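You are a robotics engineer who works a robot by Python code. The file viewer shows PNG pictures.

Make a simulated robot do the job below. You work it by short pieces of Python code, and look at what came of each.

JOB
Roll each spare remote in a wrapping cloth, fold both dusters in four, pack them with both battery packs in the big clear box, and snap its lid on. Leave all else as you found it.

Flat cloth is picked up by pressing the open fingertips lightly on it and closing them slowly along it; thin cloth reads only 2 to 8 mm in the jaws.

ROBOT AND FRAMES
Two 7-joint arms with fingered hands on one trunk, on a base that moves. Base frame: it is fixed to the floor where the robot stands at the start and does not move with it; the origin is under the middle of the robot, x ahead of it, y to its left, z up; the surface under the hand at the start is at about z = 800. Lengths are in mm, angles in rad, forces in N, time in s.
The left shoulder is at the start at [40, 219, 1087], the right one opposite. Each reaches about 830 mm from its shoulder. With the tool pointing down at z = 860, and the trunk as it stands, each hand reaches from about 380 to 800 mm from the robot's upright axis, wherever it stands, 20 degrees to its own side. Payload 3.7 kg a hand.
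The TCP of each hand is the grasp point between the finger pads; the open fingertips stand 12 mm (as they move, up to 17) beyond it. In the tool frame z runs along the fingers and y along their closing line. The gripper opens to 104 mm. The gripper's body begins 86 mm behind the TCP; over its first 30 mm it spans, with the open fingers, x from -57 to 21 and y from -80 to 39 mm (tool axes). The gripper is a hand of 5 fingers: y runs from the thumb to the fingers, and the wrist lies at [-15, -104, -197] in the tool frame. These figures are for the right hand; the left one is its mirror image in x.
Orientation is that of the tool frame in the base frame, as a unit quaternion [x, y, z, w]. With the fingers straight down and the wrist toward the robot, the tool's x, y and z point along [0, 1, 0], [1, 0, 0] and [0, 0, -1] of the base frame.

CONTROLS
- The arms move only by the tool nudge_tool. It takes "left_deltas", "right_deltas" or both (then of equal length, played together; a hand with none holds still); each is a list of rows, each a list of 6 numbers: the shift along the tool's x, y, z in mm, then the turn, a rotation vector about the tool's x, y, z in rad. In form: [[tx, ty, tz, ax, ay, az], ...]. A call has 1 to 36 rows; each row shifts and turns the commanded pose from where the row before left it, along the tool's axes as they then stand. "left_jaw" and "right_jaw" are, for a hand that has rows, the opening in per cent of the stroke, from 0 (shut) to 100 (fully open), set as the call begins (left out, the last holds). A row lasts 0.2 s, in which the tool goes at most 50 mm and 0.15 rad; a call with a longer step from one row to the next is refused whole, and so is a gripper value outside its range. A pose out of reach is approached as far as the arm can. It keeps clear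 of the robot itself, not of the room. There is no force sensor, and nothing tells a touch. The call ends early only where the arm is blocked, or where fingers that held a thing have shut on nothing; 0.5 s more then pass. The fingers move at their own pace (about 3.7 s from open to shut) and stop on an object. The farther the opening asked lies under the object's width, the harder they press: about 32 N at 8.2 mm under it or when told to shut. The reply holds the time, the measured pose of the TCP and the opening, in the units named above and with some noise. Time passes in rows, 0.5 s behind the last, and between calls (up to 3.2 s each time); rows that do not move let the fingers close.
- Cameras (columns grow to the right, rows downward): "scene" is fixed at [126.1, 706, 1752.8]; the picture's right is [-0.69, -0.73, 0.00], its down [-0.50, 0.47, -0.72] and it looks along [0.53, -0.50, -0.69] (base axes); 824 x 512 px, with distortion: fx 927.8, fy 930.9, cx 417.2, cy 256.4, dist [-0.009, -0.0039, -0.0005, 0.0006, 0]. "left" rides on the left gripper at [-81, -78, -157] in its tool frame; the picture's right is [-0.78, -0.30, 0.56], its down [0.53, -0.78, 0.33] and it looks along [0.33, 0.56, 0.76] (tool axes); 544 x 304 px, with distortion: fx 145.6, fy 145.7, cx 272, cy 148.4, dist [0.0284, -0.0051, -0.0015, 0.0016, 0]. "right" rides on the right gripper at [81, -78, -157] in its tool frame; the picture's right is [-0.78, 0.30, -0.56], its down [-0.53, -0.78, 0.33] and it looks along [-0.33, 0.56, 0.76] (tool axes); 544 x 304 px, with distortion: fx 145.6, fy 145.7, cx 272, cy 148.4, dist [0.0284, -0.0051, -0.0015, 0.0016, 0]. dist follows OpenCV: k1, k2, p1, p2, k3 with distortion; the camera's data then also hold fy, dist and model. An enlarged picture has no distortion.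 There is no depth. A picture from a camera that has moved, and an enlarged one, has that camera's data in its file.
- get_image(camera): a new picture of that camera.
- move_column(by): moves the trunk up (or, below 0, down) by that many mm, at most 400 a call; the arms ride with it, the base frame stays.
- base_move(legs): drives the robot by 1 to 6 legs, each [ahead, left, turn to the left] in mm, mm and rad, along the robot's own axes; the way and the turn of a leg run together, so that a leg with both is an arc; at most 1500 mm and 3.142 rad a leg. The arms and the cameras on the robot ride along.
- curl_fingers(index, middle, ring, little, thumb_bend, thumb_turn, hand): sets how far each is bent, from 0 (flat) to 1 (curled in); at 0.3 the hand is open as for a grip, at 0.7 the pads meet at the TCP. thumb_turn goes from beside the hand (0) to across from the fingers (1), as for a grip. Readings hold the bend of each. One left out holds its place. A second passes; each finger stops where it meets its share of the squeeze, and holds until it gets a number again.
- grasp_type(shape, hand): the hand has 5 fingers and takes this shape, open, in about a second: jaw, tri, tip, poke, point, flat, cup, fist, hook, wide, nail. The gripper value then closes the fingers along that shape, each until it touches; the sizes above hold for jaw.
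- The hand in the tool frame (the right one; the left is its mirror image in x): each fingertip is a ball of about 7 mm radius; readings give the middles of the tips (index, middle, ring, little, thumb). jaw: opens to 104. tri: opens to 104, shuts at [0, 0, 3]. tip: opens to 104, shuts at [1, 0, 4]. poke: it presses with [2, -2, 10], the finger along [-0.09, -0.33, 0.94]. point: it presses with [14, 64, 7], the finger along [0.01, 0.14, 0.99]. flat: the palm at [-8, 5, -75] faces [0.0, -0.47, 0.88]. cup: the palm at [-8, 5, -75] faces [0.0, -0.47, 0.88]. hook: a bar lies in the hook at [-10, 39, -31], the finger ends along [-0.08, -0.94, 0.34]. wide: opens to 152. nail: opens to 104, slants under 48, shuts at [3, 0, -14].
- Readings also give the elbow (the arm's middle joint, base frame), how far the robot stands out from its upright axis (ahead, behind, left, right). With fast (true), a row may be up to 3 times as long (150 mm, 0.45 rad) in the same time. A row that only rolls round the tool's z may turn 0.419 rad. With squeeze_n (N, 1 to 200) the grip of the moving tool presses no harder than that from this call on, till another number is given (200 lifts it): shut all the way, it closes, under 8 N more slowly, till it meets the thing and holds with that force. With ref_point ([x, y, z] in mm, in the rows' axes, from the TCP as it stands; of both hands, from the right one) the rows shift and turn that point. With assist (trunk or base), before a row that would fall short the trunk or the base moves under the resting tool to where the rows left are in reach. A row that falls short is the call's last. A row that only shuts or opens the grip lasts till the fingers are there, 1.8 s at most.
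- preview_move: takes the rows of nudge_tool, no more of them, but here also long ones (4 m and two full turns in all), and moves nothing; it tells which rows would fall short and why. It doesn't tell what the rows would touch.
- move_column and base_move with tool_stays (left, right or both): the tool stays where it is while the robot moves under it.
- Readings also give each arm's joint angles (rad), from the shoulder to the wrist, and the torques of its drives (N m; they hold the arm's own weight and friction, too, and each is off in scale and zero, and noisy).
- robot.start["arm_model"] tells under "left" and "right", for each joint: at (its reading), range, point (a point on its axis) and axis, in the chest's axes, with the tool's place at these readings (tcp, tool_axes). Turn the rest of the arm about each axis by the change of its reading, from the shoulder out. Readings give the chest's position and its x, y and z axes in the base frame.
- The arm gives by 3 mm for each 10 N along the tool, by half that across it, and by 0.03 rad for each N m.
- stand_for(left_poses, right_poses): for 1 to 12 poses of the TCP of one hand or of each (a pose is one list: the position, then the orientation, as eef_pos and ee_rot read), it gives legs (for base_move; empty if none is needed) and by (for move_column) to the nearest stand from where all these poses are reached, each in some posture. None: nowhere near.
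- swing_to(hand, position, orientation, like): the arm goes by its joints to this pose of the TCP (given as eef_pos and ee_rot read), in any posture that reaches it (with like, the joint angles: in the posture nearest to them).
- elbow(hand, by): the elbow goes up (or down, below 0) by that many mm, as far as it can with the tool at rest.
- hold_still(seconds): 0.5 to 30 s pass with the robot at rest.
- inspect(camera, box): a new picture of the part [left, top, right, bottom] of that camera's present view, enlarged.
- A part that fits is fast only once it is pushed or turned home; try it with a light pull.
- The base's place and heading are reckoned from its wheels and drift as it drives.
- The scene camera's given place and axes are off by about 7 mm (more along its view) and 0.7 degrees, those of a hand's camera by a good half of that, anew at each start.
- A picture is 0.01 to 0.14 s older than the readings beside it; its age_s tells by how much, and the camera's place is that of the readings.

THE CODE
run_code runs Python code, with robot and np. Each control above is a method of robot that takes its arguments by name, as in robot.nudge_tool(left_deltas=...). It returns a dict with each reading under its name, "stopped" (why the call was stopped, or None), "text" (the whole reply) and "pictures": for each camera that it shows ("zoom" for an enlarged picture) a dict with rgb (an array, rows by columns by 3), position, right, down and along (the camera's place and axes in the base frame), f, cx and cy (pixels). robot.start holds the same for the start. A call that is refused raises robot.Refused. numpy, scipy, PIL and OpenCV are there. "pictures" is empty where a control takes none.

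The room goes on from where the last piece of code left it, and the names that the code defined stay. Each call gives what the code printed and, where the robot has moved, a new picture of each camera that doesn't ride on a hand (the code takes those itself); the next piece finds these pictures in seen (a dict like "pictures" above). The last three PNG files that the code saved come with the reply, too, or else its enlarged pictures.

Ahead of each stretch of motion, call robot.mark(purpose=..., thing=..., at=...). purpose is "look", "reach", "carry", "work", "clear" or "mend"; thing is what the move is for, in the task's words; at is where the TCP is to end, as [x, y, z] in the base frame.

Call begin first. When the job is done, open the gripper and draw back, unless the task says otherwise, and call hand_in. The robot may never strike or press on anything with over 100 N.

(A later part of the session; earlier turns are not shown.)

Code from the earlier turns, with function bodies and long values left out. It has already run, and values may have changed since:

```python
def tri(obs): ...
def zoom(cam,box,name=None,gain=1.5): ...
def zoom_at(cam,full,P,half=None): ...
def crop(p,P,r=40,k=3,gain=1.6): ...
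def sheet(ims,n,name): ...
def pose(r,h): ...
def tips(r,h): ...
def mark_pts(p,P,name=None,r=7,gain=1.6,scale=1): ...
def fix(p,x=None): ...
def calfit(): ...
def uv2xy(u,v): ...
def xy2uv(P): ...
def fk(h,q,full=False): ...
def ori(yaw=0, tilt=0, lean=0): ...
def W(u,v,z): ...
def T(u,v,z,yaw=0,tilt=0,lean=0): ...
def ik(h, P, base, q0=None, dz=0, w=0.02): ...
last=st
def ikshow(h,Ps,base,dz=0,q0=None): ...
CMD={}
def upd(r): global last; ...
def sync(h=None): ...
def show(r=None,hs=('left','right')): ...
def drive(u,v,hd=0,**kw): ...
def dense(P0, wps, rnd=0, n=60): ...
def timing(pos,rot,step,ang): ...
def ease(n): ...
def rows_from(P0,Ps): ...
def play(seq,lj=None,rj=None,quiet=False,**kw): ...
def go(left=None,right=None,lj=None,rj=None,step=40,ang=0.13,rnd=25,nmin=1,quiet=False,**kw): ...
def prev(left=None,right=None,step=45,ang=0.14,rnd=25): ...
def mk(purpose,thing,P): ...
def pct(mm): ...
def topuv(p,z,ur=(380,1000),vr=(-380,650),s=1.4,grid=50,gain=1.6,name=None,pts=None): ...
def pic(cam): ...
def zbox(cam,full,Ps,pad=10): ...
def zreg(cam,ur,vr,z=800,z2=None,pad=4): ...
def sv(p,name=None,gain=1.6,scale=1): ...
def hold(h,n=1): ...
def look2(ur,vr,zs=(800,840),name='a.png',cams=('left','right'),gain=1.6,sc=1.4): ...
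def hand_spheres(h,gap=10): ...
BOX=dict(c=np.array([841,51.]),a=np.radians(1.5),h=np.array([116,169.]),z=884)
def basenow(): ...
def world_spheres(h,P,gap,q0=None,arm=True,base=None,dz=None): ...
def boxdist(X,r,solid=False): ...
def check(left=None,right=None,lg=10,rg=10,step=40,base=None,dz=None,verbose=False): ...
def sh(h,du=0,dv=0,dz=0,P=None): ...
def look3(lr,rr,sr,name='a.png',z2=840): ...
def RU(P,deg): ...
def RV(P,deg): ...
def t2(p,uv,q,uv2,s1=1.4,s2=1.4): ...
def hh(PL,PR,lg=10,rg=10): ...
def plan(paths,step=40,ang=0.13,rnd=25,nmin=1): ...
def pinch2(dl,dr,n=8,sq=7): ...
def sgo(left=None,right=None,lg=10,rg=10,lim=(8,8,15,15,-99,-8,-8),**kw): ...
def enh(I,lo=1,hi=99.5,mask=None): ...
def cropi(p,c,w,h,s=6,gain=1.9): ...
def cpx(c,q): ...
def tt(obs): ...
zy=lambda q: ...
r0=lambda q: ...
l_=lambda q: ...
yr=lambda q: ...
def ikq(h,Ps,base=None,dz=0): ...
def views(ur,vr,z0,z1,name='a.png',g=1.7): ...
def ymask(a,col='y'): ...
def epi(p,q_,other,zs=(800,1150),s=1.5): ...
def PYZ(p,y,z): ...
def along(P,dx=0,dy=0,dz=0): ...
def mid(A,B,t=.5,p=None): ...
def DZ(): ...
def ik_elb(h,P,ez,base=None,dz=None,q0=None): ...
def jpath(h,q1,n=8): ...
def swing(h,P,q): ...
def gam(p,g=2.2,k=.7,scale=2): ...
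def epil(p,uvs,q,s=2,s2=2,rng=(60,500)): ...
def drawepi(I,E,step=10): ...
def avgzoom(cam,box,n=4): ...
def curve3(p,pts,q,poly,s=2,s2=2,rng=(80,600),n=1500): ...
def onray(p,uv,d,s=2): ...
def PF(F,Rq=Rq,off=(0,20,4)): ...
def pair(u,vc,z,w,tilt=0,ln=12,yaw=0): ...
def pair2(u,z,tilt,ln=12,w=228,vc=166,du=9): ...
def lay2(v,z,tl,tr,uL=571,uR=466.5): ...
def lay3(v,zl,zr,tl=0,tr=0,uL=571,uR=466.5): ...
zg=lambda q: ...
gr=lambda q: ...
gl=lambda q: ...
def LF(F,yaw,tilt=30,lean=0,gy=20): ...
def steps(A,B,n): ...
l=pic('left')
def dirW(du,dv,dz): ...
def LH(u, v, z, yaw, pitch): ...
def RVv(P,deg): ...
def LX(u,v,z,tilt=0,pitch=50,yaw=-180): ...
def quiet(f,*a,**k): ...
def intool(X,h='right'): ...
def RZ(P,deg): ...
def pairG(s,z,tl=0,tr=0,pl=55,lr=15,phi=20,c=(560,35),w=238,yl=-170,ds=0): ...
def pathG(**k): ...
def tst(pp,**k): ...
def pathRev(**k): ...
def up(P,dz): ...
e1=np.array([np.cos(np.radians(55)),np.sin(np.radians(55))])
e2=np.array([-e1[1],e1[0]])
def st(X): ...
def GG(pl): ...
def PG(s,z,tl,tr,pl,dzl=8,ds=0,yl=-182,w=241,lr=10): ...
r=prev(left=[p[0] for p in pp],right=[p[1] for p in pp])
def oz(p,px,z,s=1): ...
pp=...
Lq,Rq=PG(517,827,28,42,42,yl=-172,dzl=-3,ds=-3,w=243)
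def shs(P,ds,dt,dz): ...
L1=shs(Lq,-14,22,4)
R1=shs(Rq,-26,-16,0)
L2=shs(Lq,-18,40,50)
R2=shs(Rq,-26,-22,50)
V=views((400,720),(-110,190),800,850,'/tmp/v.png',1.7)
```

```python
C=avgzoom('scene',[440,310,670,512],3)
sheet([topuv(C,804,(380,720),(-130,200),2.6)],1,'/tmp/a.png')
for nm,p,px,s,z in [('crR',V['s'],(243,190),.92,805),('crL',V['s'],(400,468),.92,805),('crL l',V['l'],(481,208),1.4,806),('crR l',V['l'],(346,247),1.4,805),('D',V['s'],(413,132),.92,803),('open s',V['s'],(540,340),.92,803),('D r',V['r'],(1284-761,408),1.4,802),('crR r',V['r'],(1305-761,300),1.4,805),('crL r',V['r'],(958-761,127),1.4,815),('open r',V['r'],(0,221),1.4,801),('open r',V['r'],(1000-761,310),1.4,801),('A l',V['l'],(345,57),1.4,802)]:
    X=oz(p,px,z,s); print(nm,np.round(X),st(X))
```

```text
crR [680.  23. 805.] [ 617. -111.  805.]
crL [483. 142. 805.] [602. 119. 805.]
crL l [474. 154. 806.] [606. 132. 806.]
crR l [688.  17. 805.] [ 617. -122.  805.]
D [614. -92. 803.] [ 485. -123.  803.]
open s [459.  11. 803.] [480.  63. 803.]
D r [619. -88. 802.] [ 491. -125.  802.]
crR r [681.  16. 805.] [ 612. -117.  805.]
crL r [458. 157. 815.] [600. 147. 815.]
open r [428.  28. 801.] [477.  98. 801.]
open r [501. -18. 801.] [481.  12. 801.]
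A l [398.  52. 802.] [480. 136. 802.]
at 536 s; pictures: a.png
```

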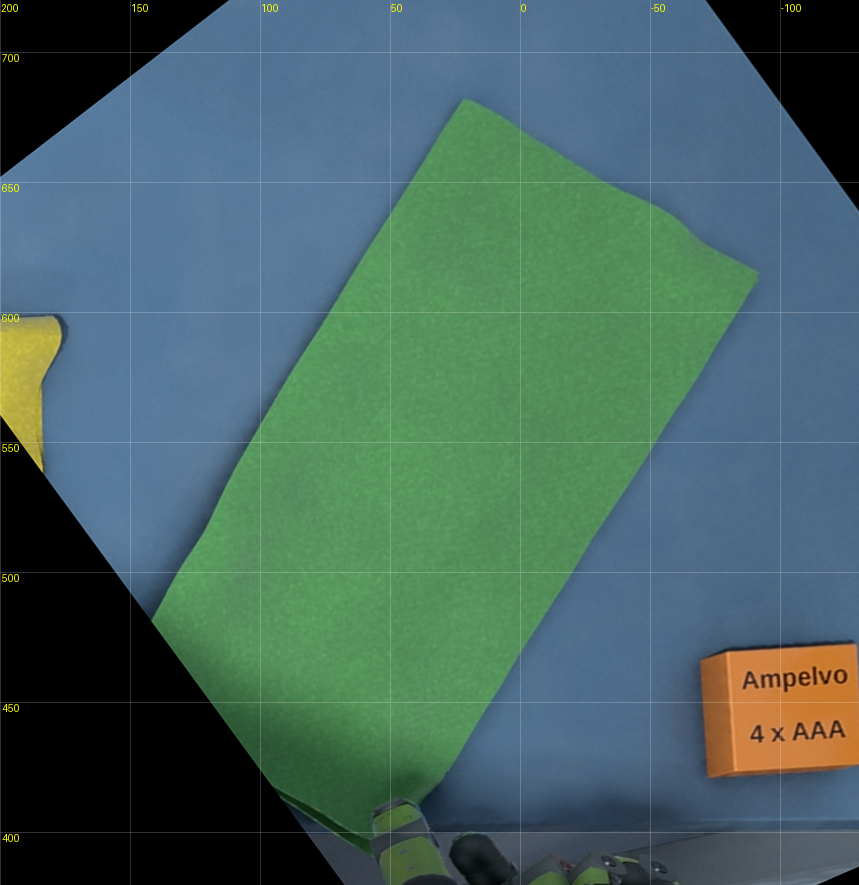

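```python
phi=58; e1=np.array([np.cos(np.radians(phi)),np.sin(np.radians(phi))]); e2=np.array([-e1[1],e1[0]]); cG=np.array([505.,-22.])
def st(X): X=np.array(X,float); return np.round([(X[:2]-cG)@e1,(X[:2]-cG)@e2,X[2]],0)
def Q(s,t,z,yaw,tilt=0,lean=0):
    a=cG+s*e1+t*e2; return T(a[0],a[1],z,yaw,tilt,lean)
HL=Q(109,0,865,phi-90); HR=Q(10,0,865,phi+90)
wl=[mid(CMD['left'],HL,0.5,p=W(470,130,915)),HL]
wr=[T(585,-50,905,85,12),HR]
print(tst(list(zip(wl,wr))))
def dense(h,way,n=4):
    Ps=[];A0=CMD[h]
    for P in way:
        Ps+=[mid(A0,P,t) for t in np.linspace(0,1,n+1)[1:]]; A0=P
    return Ps
print('\n'.join(quiet(ikq,'left',dense('left',wl),dz=DZ())))
print('\n'.join(quiet(ikq,'right',dense('right',wr),dz=DZ())))
```

```text
min: hands 17 box 50 wallR 31 wallB 289 table 77 ikL -0 ikR -0 rows [17, 0, 0, 0, 0, 9, 9] of 18
[400. 113. 884.] err 0.0 [1.05, 0.46, -1.78, 2.26, 0.3, -1.19, -0.24] elb [ 361.  473. 1086.] wr [ 293.  188. 1066.]
[414. 145. 894.] err 0.0 [1.03, 0.58, -1.7, 2.3, 0.34, -1.17, -0.12] elb [ 344.  507. 1091.] wr [ 308.  216. 1079.]
[427. 177. 905.] err 0.0 [1.02, 0.7, -1.61, 2.33, 0.41, -1.14, 0.01] elb [ 325.  539. 1101.] wr [ 325.  246. 1092.]
[440. 210. 915.] err 0.0 [1.01, 0.82, -1.52, 2.33, 0.5, -1.09, 0.13] elb [ 306.  567. 1114.] wr [ 342.  276. 1105.]
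[471. 175. 902.] err 0.0 [0.98, 0.66, -1.45, 2.17, 0.52, -1.14, 0.3] elb [ 328.  529. 1092.] wr [ 377.  240. 1095.]
[502. 140. 890.] err 0.0 [0.95, 0.52, -1.39, 1.98, 0.53, -1.16, 0.45] elb [ 343.  490. 1073.] wr [ 412.  205. 1084.]
[532. 105. 878.] err 0.0 [0.93, 0.38, -1.33, 1.78, 0.53, -1.16, 0.58] elb [ 353.  449. 1058.] wr [ 447.  171. 1074.]
[563.  70. 865.] err 0.0 [0.91, 0.23, -1.27, 1.56, 0.53, -1.15, 0.71] elb [ 360.  405. 1048.] wr [ 482.  139. 1062.]
[622. -87. 884.] err 0.0 [0.59, 0.57, -0.35, 1.0, 1.92, -1.24, -1.45] elb [ 275. -253. 1019.] wr [ 565. -279.  984.]
[609. -74. 891.] err 0.0 [0.63, 0.6, -0.43, 1.1, 1.82, -1.27, -1.37] elb [ 281. -260. 1029.] wr [ 574. -256. 1017.]
[597. -62. 898.] err 0.0 [0.69, 0.61, -0.52, 1.19, 1.72, -1.32, -1.29] elb [ 291. -263. 1040.] wr [ 582. -228. 1048.]
[585. -50. 905.] err 0.0 [0.75, 0.61, -0.61, 1.27, 1.63, -1.39, -1.22] elb [ 303. -261. 1051.] wr [ 588. -194. 1076.]
[566. -41. 895.] err 0.0 [0.81, 0.56, -0.68, 1.2, 1.63, -1.54, -1.42] elb [ 319. -247. 1056.] wr [ 602. -171. 1073.]
[548. -32. 885.] err 0.0 [0.86, 0.51, -0.76, 1.16, 1.61, -1.67, -1.6] elb [ 333. -231. 1061.] wr [ 612. -139. 1071.]
[529. -23. 875.] err 0.0 [0.9, 0.46, -0.86, 1.16, 1.57, -1.77, -1.76] elb [ 344. -216. 1063.] wr [ 614. -100. 1067.]
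[510. -14. 865.] err 0.0 [0.92, 0.41, -0.95, 1.19, 1.52, -1.86, -1.91] elb [ 352. -202. 1064.] wr [ 607.  -56. 1062.]
at 536 s; pictures: none, as the robot has not moved
```

```python
HL=Q(114,0,862,phi-90); HR=Q(10,0,862,phi+86,0,-6)
wl=[mid(CMD['left'],HL,0.45,p=(465,100,895)),HL]
wr=[T(585,-50,895,88,10),HR]
mk('reach','green duster',HR)
sgo(left=wl,right=wr,lg=44,rg=44,lj=pct(44),rj=pct(44),lim=(12,8,22,15,8,-8,-8),step=30,ang=0.12)
l=pic('left'); r=pic('right')
sheet([topuv(l,804,(380,720),(-130,200),2.2),topuv(r,804,(380,720),(-130,200),2.2)],2,'/tmp/a.png')
```

```text
min: hands 5 box 46 wallR 31 wallB 284 table 71 ikL -0 ikR -0 rows [12, 0, 0, 0, 0, 13, 2] of 16
Traceback (most recent call last):
  File "code239", line 5, in <module>
    sgo(left=wl,right=wr,lg=44,rg=44,lj=pct(44),rj=pct(44),lim=(12,8,22,15,8,-8,-8),step=30,ang=0.12)
    ~~~^^^^^^^^^^^^^^^^^^^^^^^^^^^^^^^^^^^^^^^^^^^^^^^^^^^^^^^^^^^^^^^^^^^^^^^^^^^^^^^^^^^^^^^^^^^^^^
  File "code97", line 4, in sgo
    if (res<np.array(lim)).any(): raise RuntimeError('clearance too small: %s'%res.round(0))
                                  ^^^^^^^^^^^^^^^^^^^^^^^^^^^^^^^^^^^^^^^^^^^^^^^^^^^^^^^^^^
RuntimeError: clearance too small: [  5.  46.  31. 284.  71.  -0.  -0.]
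at 536 s; pictures: none, as the robot has not moved
```

```python
wl=[mid(CMD['left'],HL,0.35,p=(440,120,895)),mid(CMD['left'],HL,0.8,p=(535,135,885)),HL]
wr=[T(590,-55,895,88,10),mid(T(590,-55,895,88,10),HR,0.85,p=(515,-28,875)),HR]
o=quiet(check,left=wl,right=wr,lg=44,rg=44); print(o[0])
mk('reach','green duster',HR)
sgo(left=wl,right=wr,lg=44,rg=44,lj=pct(44),rj=pct(44),lim=(12,8,22,15,8,-8,-8),step=30,ang=0.13)
l=pic('left'); r=pic('right')
sheet([topuv(l,804,(380,720),(-130,200),2.2),topuv(r,804,(380,720),(-130,200),2.2)],2,'/tmp/a.png')
```

```text
min: hands 32 box 46 wallR 31 wallB 284 table 71 ikL -0 ikR -0 rows [16, 0, 0, 0, 0, 14, 2] of 17
min: hands 32 box 46 wallR 31 wallB 284 table 71 ikL -0 ikR -0 rows [16, 0, 0, 0, 0, 14, 2] of 17
t 539.9 stopped None
  left [564.3  73.2 860.8] err [-1.1 -1.5 -1.2] [-0.2 -0.4  0.2] gap 43.7 elb [ 348.  404. 1033.] q [0.85, 0.22, -1.2, 1.56, 0.49, -1.17, 0.64]
  right [510.8 -13.2 862.5] err [0.5 0.3 0.5] [-0.  -0.2 -0.1] gap 42.9 elb [ 333. -221. 1052.] q [0.83, 0.5, -0.86, 1.31, 1.53, -1.78, -1.9]
at 540 s; pictures: scene, a.png
```

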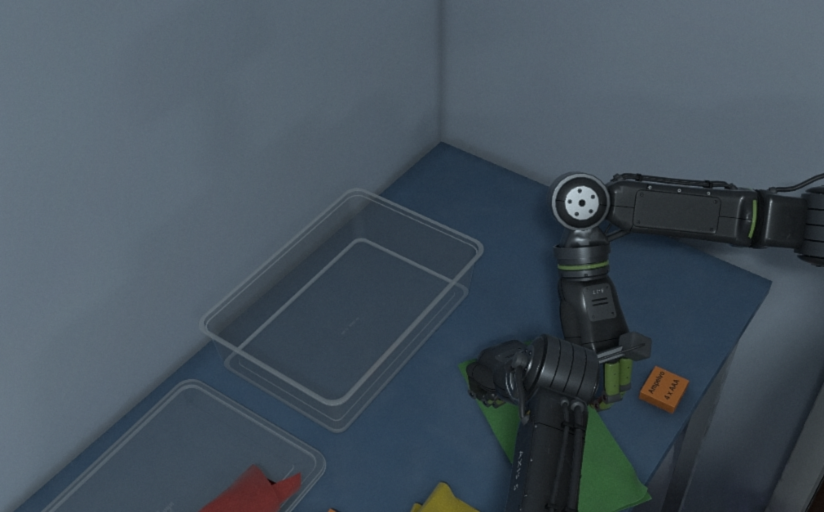

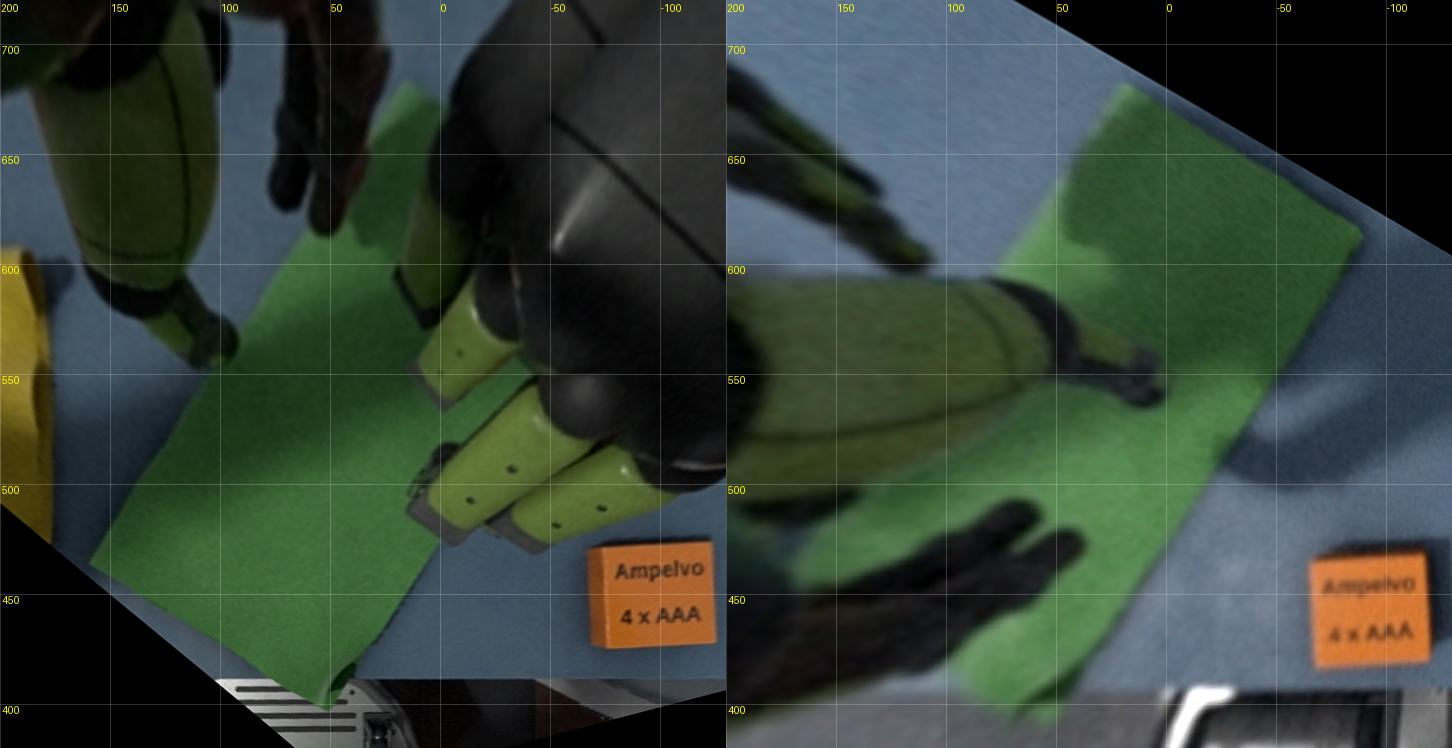

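```python
aL=np.array([573,87])-19*e1; aR=np.array([501.5,-17.5])+12*e1
PLg=T(aL[0]+1,aL[1]+1,813,phi-90); PRg=T(aR[0],aR[1],810.5,phi+87,0,-3)
mk('reach','green duster',PRg)
sgo(left=[up(PLg,10),PLg],right=[up(PRg,10),PRg],lg=44,rg=44,lim=(12,8,22,15,-5,-8,-8),step=16,rnd=3)
pinch2((0,0,0),(0,0,0),n=7,sq=7)
Z=zreg('right',(470,550),(-60,30),800,830); Z2=zreg('left',(520,600),(30,110),800,830)
sheet([gam(Z,2.0,0.7,1.4),gam(Z2,2.0,0.7,1.4)],2,'/tmp/a.png')
```

```text
min: hands 20 box 91 wallR 107 wallB 328 table 37 ikL -0 ikR -0 rows [1, 0, 0, 1, 1, 1, 0] of 2
t 541.5 stopped None
  left [563.1  70.2 814.6] err [-0.8 -1.7  1.6] [-0.4 -0.2  0.4] gap 44.0 elb [ 338.  397. 1020.] q [0.8, 0.19, -1.24, 1.45, 0.43, -1.04, 0.65]
  right [508.1  -4.9 813.8] err [0.2 2.4 3.3] [-0.4 -0.2 -0.1] gap 43.3 elb [ 336. -197. 1041.] q [0.82, 0.41, -0.92, 1.15, 1.46, -1.74, -1.98]
t 545.5 stopped None
  left [563.5  68.8 815.8] err [-0.4 -3.1  2.8] [-0.4 -0.4  0.4] gap 0.0 elb [ 338.  396. 1020.] q [0.8, 0.19, -1.24, 1.45, 0.44, -1.04, 0.65]
  right [509.1  -4.7 814.5] err [1.3 2.6 4. ] [-0.2 -0.4 -0.1] gap 0.0 elb [ 337. -197. 1041.] q [0.82, 0.41, -0.92, 1.15, 1.46, -1.74, -1.98]
left sep [13.8 15.1] [[-10.5, 2.3, 4.1], [8.7, 3.6, 4.2], [-0.7, -11.5, 3.8]]
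right sep [15.9 15.4] [[8.6, 5.2, 3.4], [-8.7, 4.7, 5.1], [-1.0, -10.7, 3.2]]
at 546 s; pictures: scene, a.png
```

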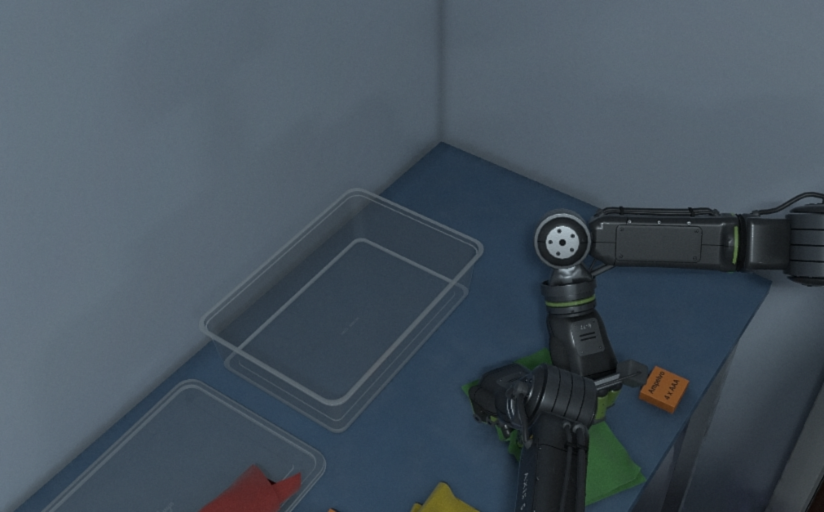

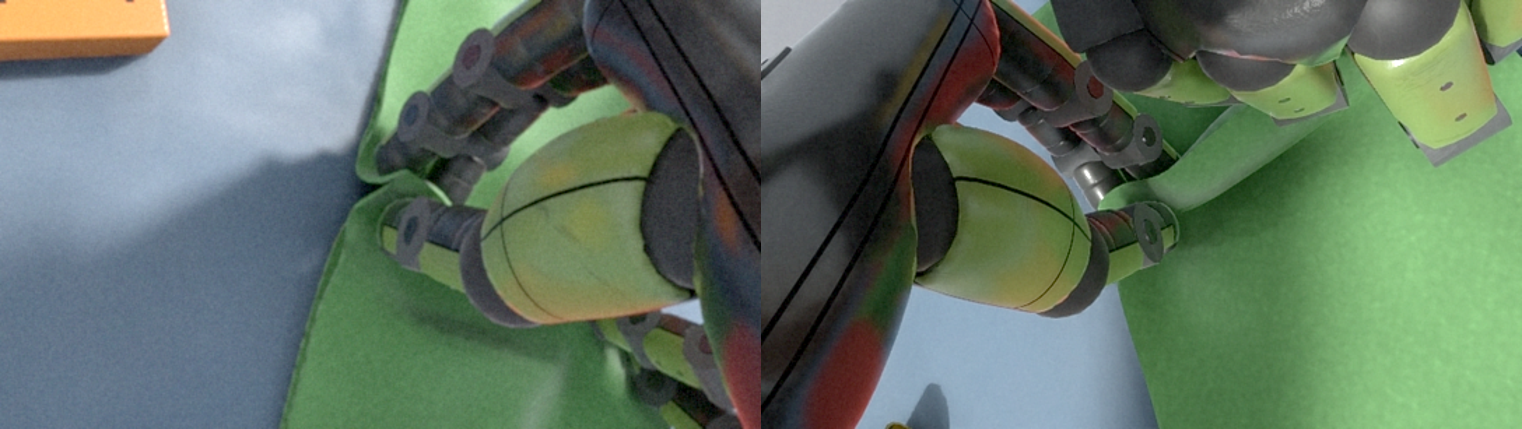

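```python
def PP(t,zl,zr,tl=0,tr=0,sl=None,sr=None):
    a=aL+t*e2+(0 if sl is None else sl)*e1; b=aR+t*e2+(0 if sr is None else sr)*e1
    return T(a[0],a[1],zl,phi-90,tl), T(b[0],b[1],zr,phi+87,tr,-3)
pp=[PP(0,845,844),PP(-10,885,884),PP(-40,930,929),PP(-88,958,957)]
print(tst(pp+[PP(25,900,900,5,-3),PP(107,824,824,20,-12)]))
mk('work','green duster',pp[-1][1])
sgo(left=[p[0] for p in pp],right=[p[1] for p in pp],lim=(12,8,22,15,8,-8,-8),step=20,rnd=15)
upd(robot.hold_still(seconds=0.8))
V=views((520,700),(-90,70),800,960,'/tmp/v.png',1.7)
```

```text
min: hands 18 box 93 wallR 93 wallB 267 table 39 ikL -0 ikR -0 rows [9, 4, 8, 4, 11, 9, 4] of 12
min: hands 19 box 90 wallR 106 wallB 254 table 54 ikL -0 ikR -0 rows [5, 6, 2, 6, 0, 5, 5] of 7
t 548.6 stopped None
  left [636.4  22.6 957.7] err [-1.2 -1.6 -0.3] [-0.1 -0.2  0.2] gap 0.0 elb [ 396.  335. 1100.] q [1.1, -0.0, -1.11, 1.24, 0.66, -1.23, 0.51]
  right [583.5 -53.1 957.4] err [1.1 0.8 0.4] [-0.3 -0.   0. ] gap 0.0 elb [ 392. -208. 1152.] q [1.26, 0.46, -1.15, 0.93, 1.78, -1.89, -2.02]
at 550 s; pictures: scene, v.png
```

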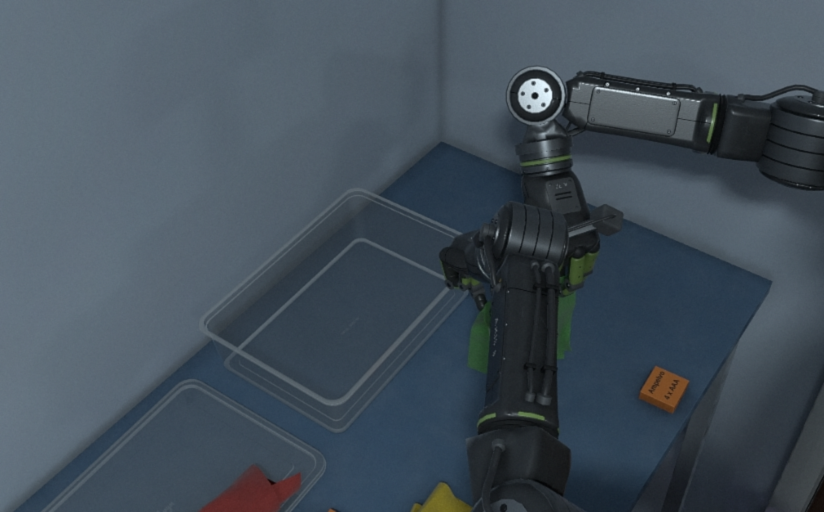

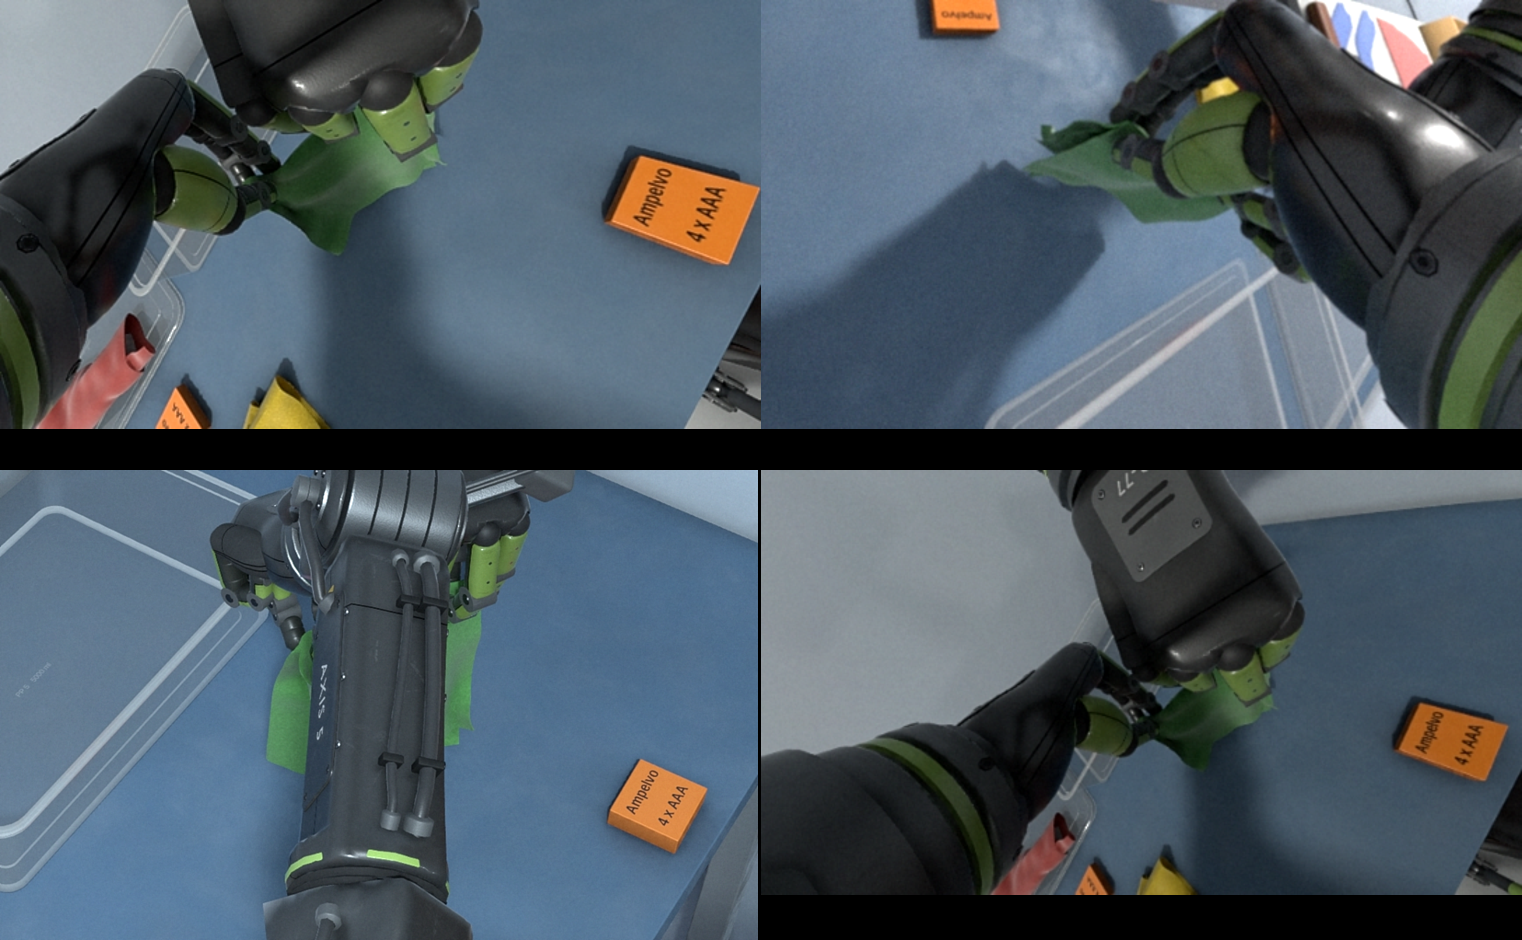

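```python
for a in [t2(V['l'],(338,255),V['s'],(267,292),1.4,.92),t2(V['l'],(447,165),V['s'],(459,273),1.4,.92),t2(V['r'],(1028-761,172),V['s'],(472,258),1.4,.92),t2(V['r'],(1043-761,127),V['s'],(459,273),1.4,.92),t2(V['r'],(1028-761,172),V['l'],(441,112),1.4,1.4)]:
    print(a,st(a[0]))
print(st(xy2uv(pose(last,'left')[0])),st(xy2uv(pose(last,'right')[0])))
```

```text
(array([619.,  56., 859.]), np.float64(24.0)) [127. -55. 859.]
(array([567., -58., 821.]), np.float64(2.0)) [  2. -72. 821.]
(array([581., -67., 826.]), np.float64(14.3)) [  2. -88. 826.]
(array([563., -48., 834.]), np.float64(1.6)) [  9. -63. 834.]
(array([587., -82., 870.]), np.float64(8.6)) [  -7. -101.  870.]
[107. -89. 957.] [ 15. -84. 957.]
at 550 s; pictures: none, as the robot has not moved
```

```python
pp=[PP(-66,934,936,0,0,8,8),PP(40,903,905,6,-4,10,10),PP(110,825,824,20,-14,10,10)]
mk('work','green duster',pp[-1][1])
sgo(left=[p[0] for p in pp],right=[p[1] for p in pp],lim=(12,8,22,15,8,-8,-8),step=20,rnd=15)
V=views((400,610),(-40,180),800,840,'/tmp/v.png',1.7)
```

```text
min: hands 18 box 86 wallR 76 wallB 262 table 40 ikL -0 ikR -0 rows [7, 0, 4, 0, 7, 5, 2] of 8
t 553.1 stopped None
  left [474.2 137.4 824.8] err [-0.8 -0.2 -0.2] [ 0.1 -0.4  0. ] gap 0.0 elb [229. 510. 986.] q [0.43, 0.57, -1.22, 1.99, -0.14, -0.86, 0.94]
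  right [419.6  61.  824.8] err [-0.3  1.5  0.8] [-0.3  0.  -0.1] gap 0.0 elb [ 335. -228. 1061.] q [0.9, 0.53, -1.34, 1.76, 1.38, -1.43, -1.42]
at 553 s; pictures: scene, v.png
```

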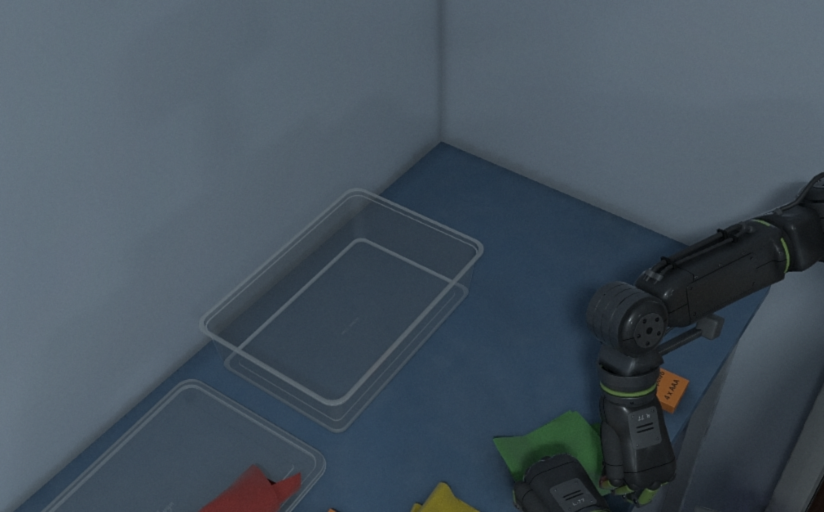

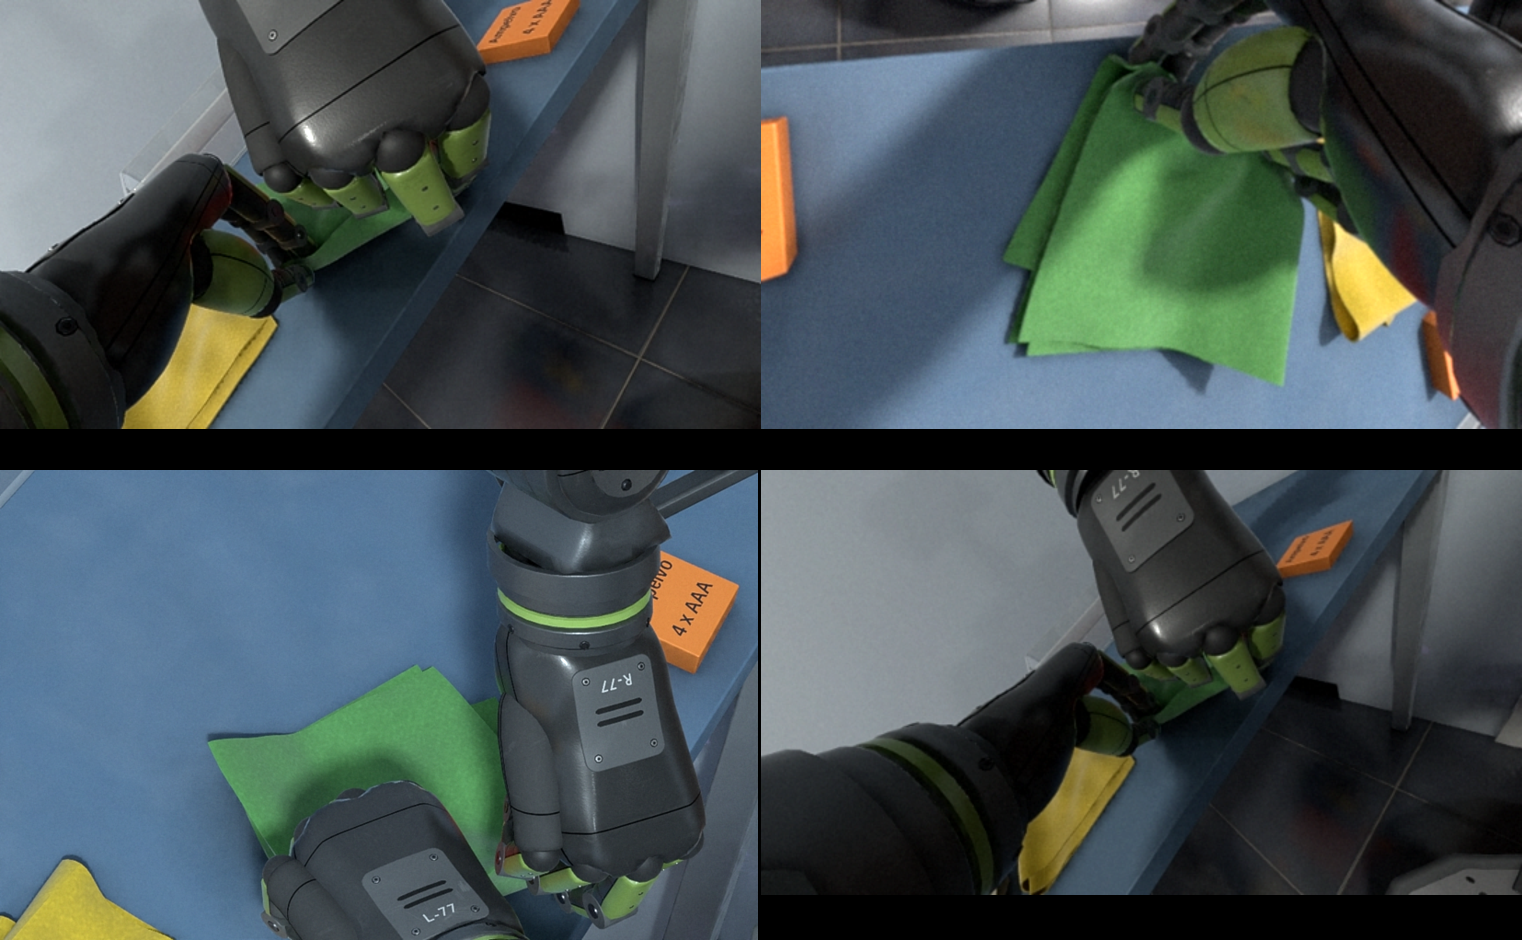

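```python
Z=zreg('right',(400,560),(-40,110),800,830)
C=avgzoom('scene',[480,390,640,512],3)
sheet([gam(Z,2.0,0.7,2),gam(C,2.0,0.7,1.32)],1,'/tmp/a.png')
for nm,px,z in [('bot corner',(1003,260),802),('top corner a',(1028,355),806),('top corner b',(1005,343),804),('top crease corner',(1283,386),815),('bot edge',(1100,68),805)]:
    X=oz(V['r'],(px[0]-761,px[1]),z,1.4); print(nm,np.round(X),st(X))
print(st(xy2uv(pose(last,'left')[0])),st(xy2uv(pose(last,'right')[0])))
a=t2(V['r'],(1283-761,386),V['s'],(208,272),1.4,.92); print(a,st(a[0]))
a=t2(V['r'],(1028-761,355),V['s'],(417,195),1.4,.92); print(a,st(a[0]))
```

```text
bot corner [490.  -4. 802.] [  7.  22. 802.]
top corner a [526.   3. 806.] [ 32.  -5. 806.]
top corner b [520.  -5. 804.] [ 22.  -4. 804.]
top crease corner [591. 128. 815.] [173.   7. 815.]
bot edge [417.  41. 805.] [  7. 108. 805.]
[119. 111. 825.] [ 25. 116. 825.]
(array([570., 110., 835.]), np.float64(0.2)) [146.  15. 835.]
(array([525.,   2., 809.]), np.float64(0.2)) [ 31.  -4. 809.]
at 553 s; pictures: a.png
```

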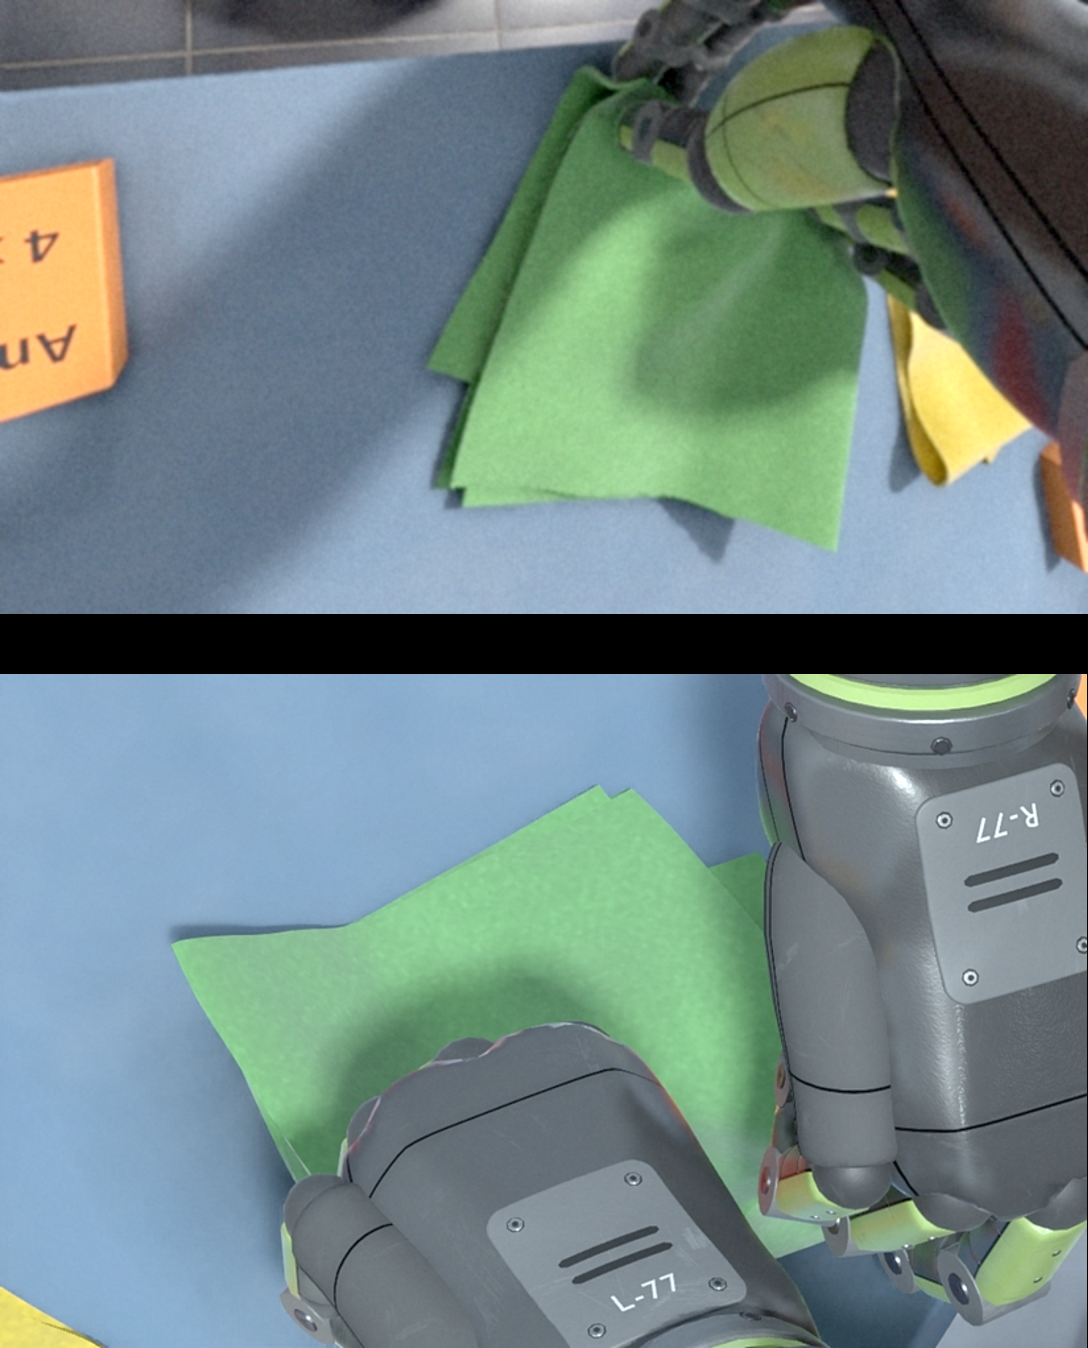

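```python
Z=zreg('right',(500,600),(60,170),800,840)
C=avgzoom('scene',[485,425,555,495],4)
Lz=zreg('left',(430,560),(60,200),800,830)
sheet([gam(Z,2.2,0.6,1.4),gam(C,2.2,0.7,0.92),gam(Lz,2.4,0.6,1.4)],2,'/tmp/a.png')
```

```text
at 553 s; pictures: a.png
```

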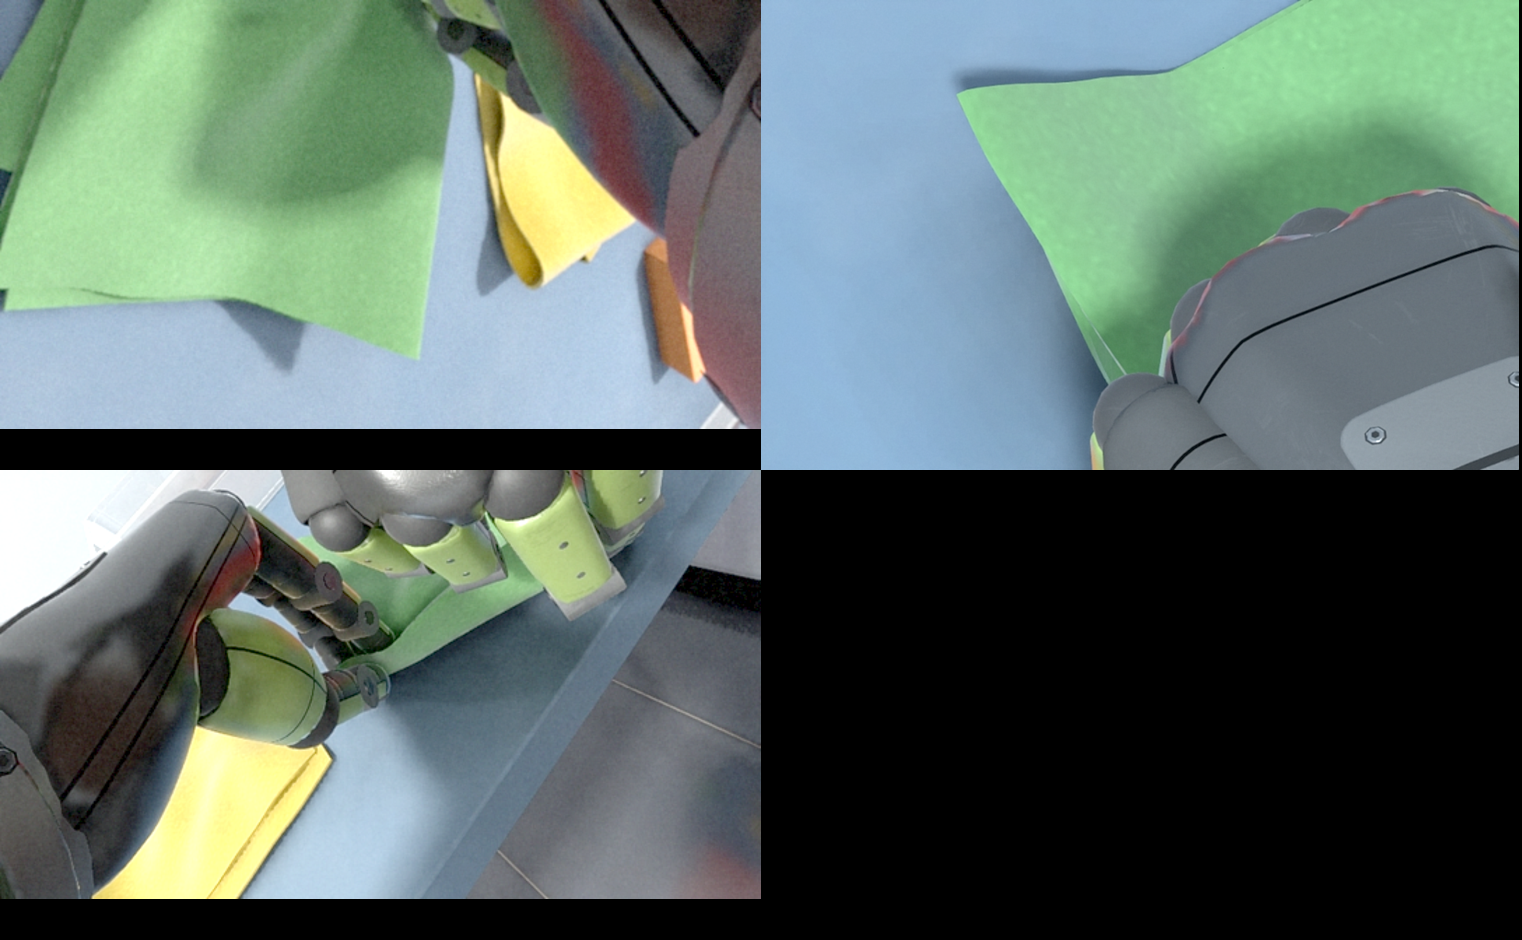

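```python
Lq,Rq=PP(126,821,820,22,-16,13,13)
mk('work','green duster',Rq)
sgo(left=[Lq],right=[Rq],lim=(12,8,22,15,8,-8,-8),step=8)
play({'left':[Lq]*3,'right':[Rq]*3},lj=pct(28),rj=pct(28))
L1,R1=PP(138,850,849,20,-14,15,11); L2,R2=PP(135,900,900,10,-6,22,4)
mk('clear','green duster',R2)
sgo(left=[L1,L2],right=[R1,R2],lg=28,rg=28,lim=(12,8,22,15,8,-8,-8),step=18,rnd=10)
V=views((380,610),(-40,200),800,830,'/tmp/v.png',1.7)
```

```text
min: hands 17 box 215 wallR 93 wallB 465 table 34 ikL -0 ikR -0 rows [0, 0, 0, 0, 0, 0, 0] of 1
t 554.8 stopped None
  left [462.2 148.1 821. ] err [-0.7 -0.6  0. ] [-0.1 -0.3 -0. ] gap 0.0 elb [210. 522. 984.] q [0.36, 0.61, -1.2, 2.02, -0.23, -0.81, 0.98]
  right [408.1  70.8 820.1] err [0.2 0.3 0.1] [-0.5  0.2 -0.3] gap 0.0 elb [ 336. -223. 1056.] q [0.88, 0.51, -1.36, 1.8, 1.31, -1.42, -1.36]
t 556.4 stopped None
  left [462.5 148.5 820.8] err [-0.4 -0.1 -0.2] [ 0.2 -0.2 -0. ] gap 28.1 elb [210. 522. 984.] q [0.36, 0.62, -1.2, 2.02, -0.23, -0.81, 0.97]
  right [407.9  70.4 820.1] err [ 0.  -0.   0.1] [-0.4  0.1 -0.1] gap 29.2 elb [ 336. -223. 1056.] q [0.88, 0.51, -1.36, 1.8, 1.31, -1.42, -1.35]
min: hands 19 box 213 wallR 75 wallB 455 table 46 ikL -0 ikR -0 rows [0, 3, 3, 3, 0, 2, 2] of 4
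t 558.9 stopped None
  left [459.9 160.5 898.5] err [-0.2 -0.6 -1.5] [-0.1 -0.2  0.2] gap 27.0 elb [ 269.  523. 1019.] q [0.61, 0.62, -1.16, 2.22, 0.25, -1.22, 0.81]
  right [396.1  67.5 900.6] err [ 0.7 -0.1  0.6] [-0.1  0.1 -0.2] gap 29.2 elb [ 342. -241. 1083.] q [0.97, 0.58, -1.24, 1.88, 1.6, -1.52, -1.34]
at 559 s; pictures: scene, v.png
```

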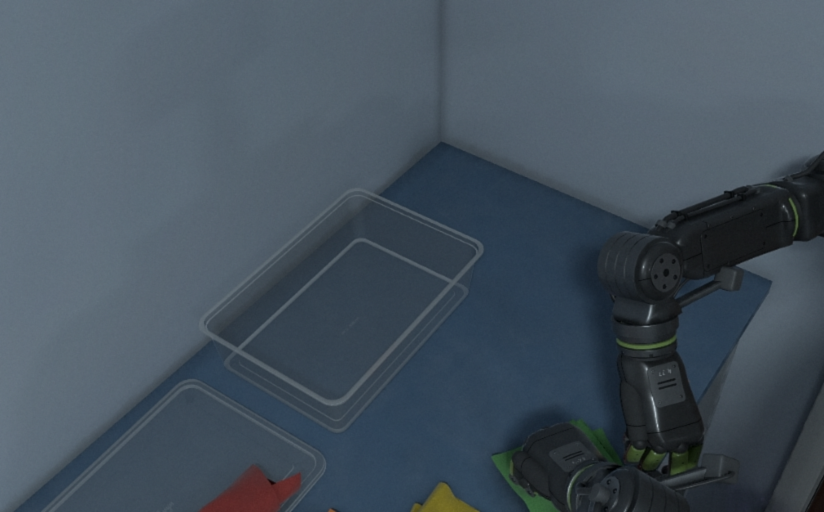

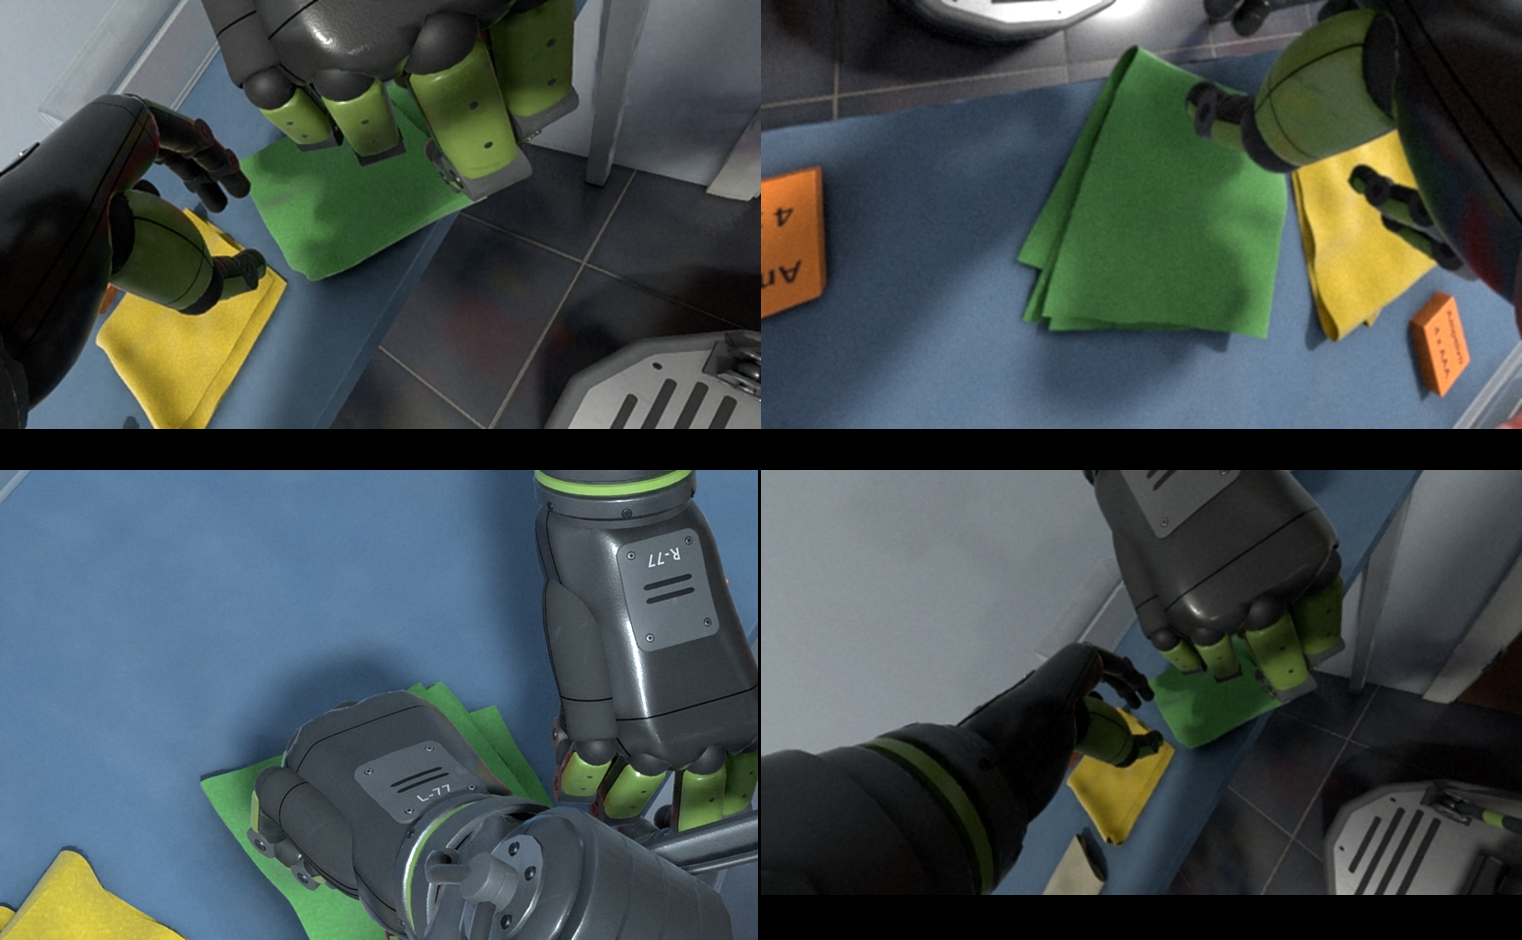

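```python
l=zreg('left',(370,620),(-30,340),800,815); r=zreg('right',(370,620),(-30,230),800,815)
sheet([topuv(l,808,(360,640),(-40,340),2.0),topuv(r,808,(360,640),(-40,340),2.0)],2,'/tmp/a.png')
print(BOX)
```

```text
{'c': array([841.,  51.]), 'a': np.float64(0.026179938779914945), 'h': array([116., 169.]), 'z': 884}
at 559 s; pictures: a.png
```

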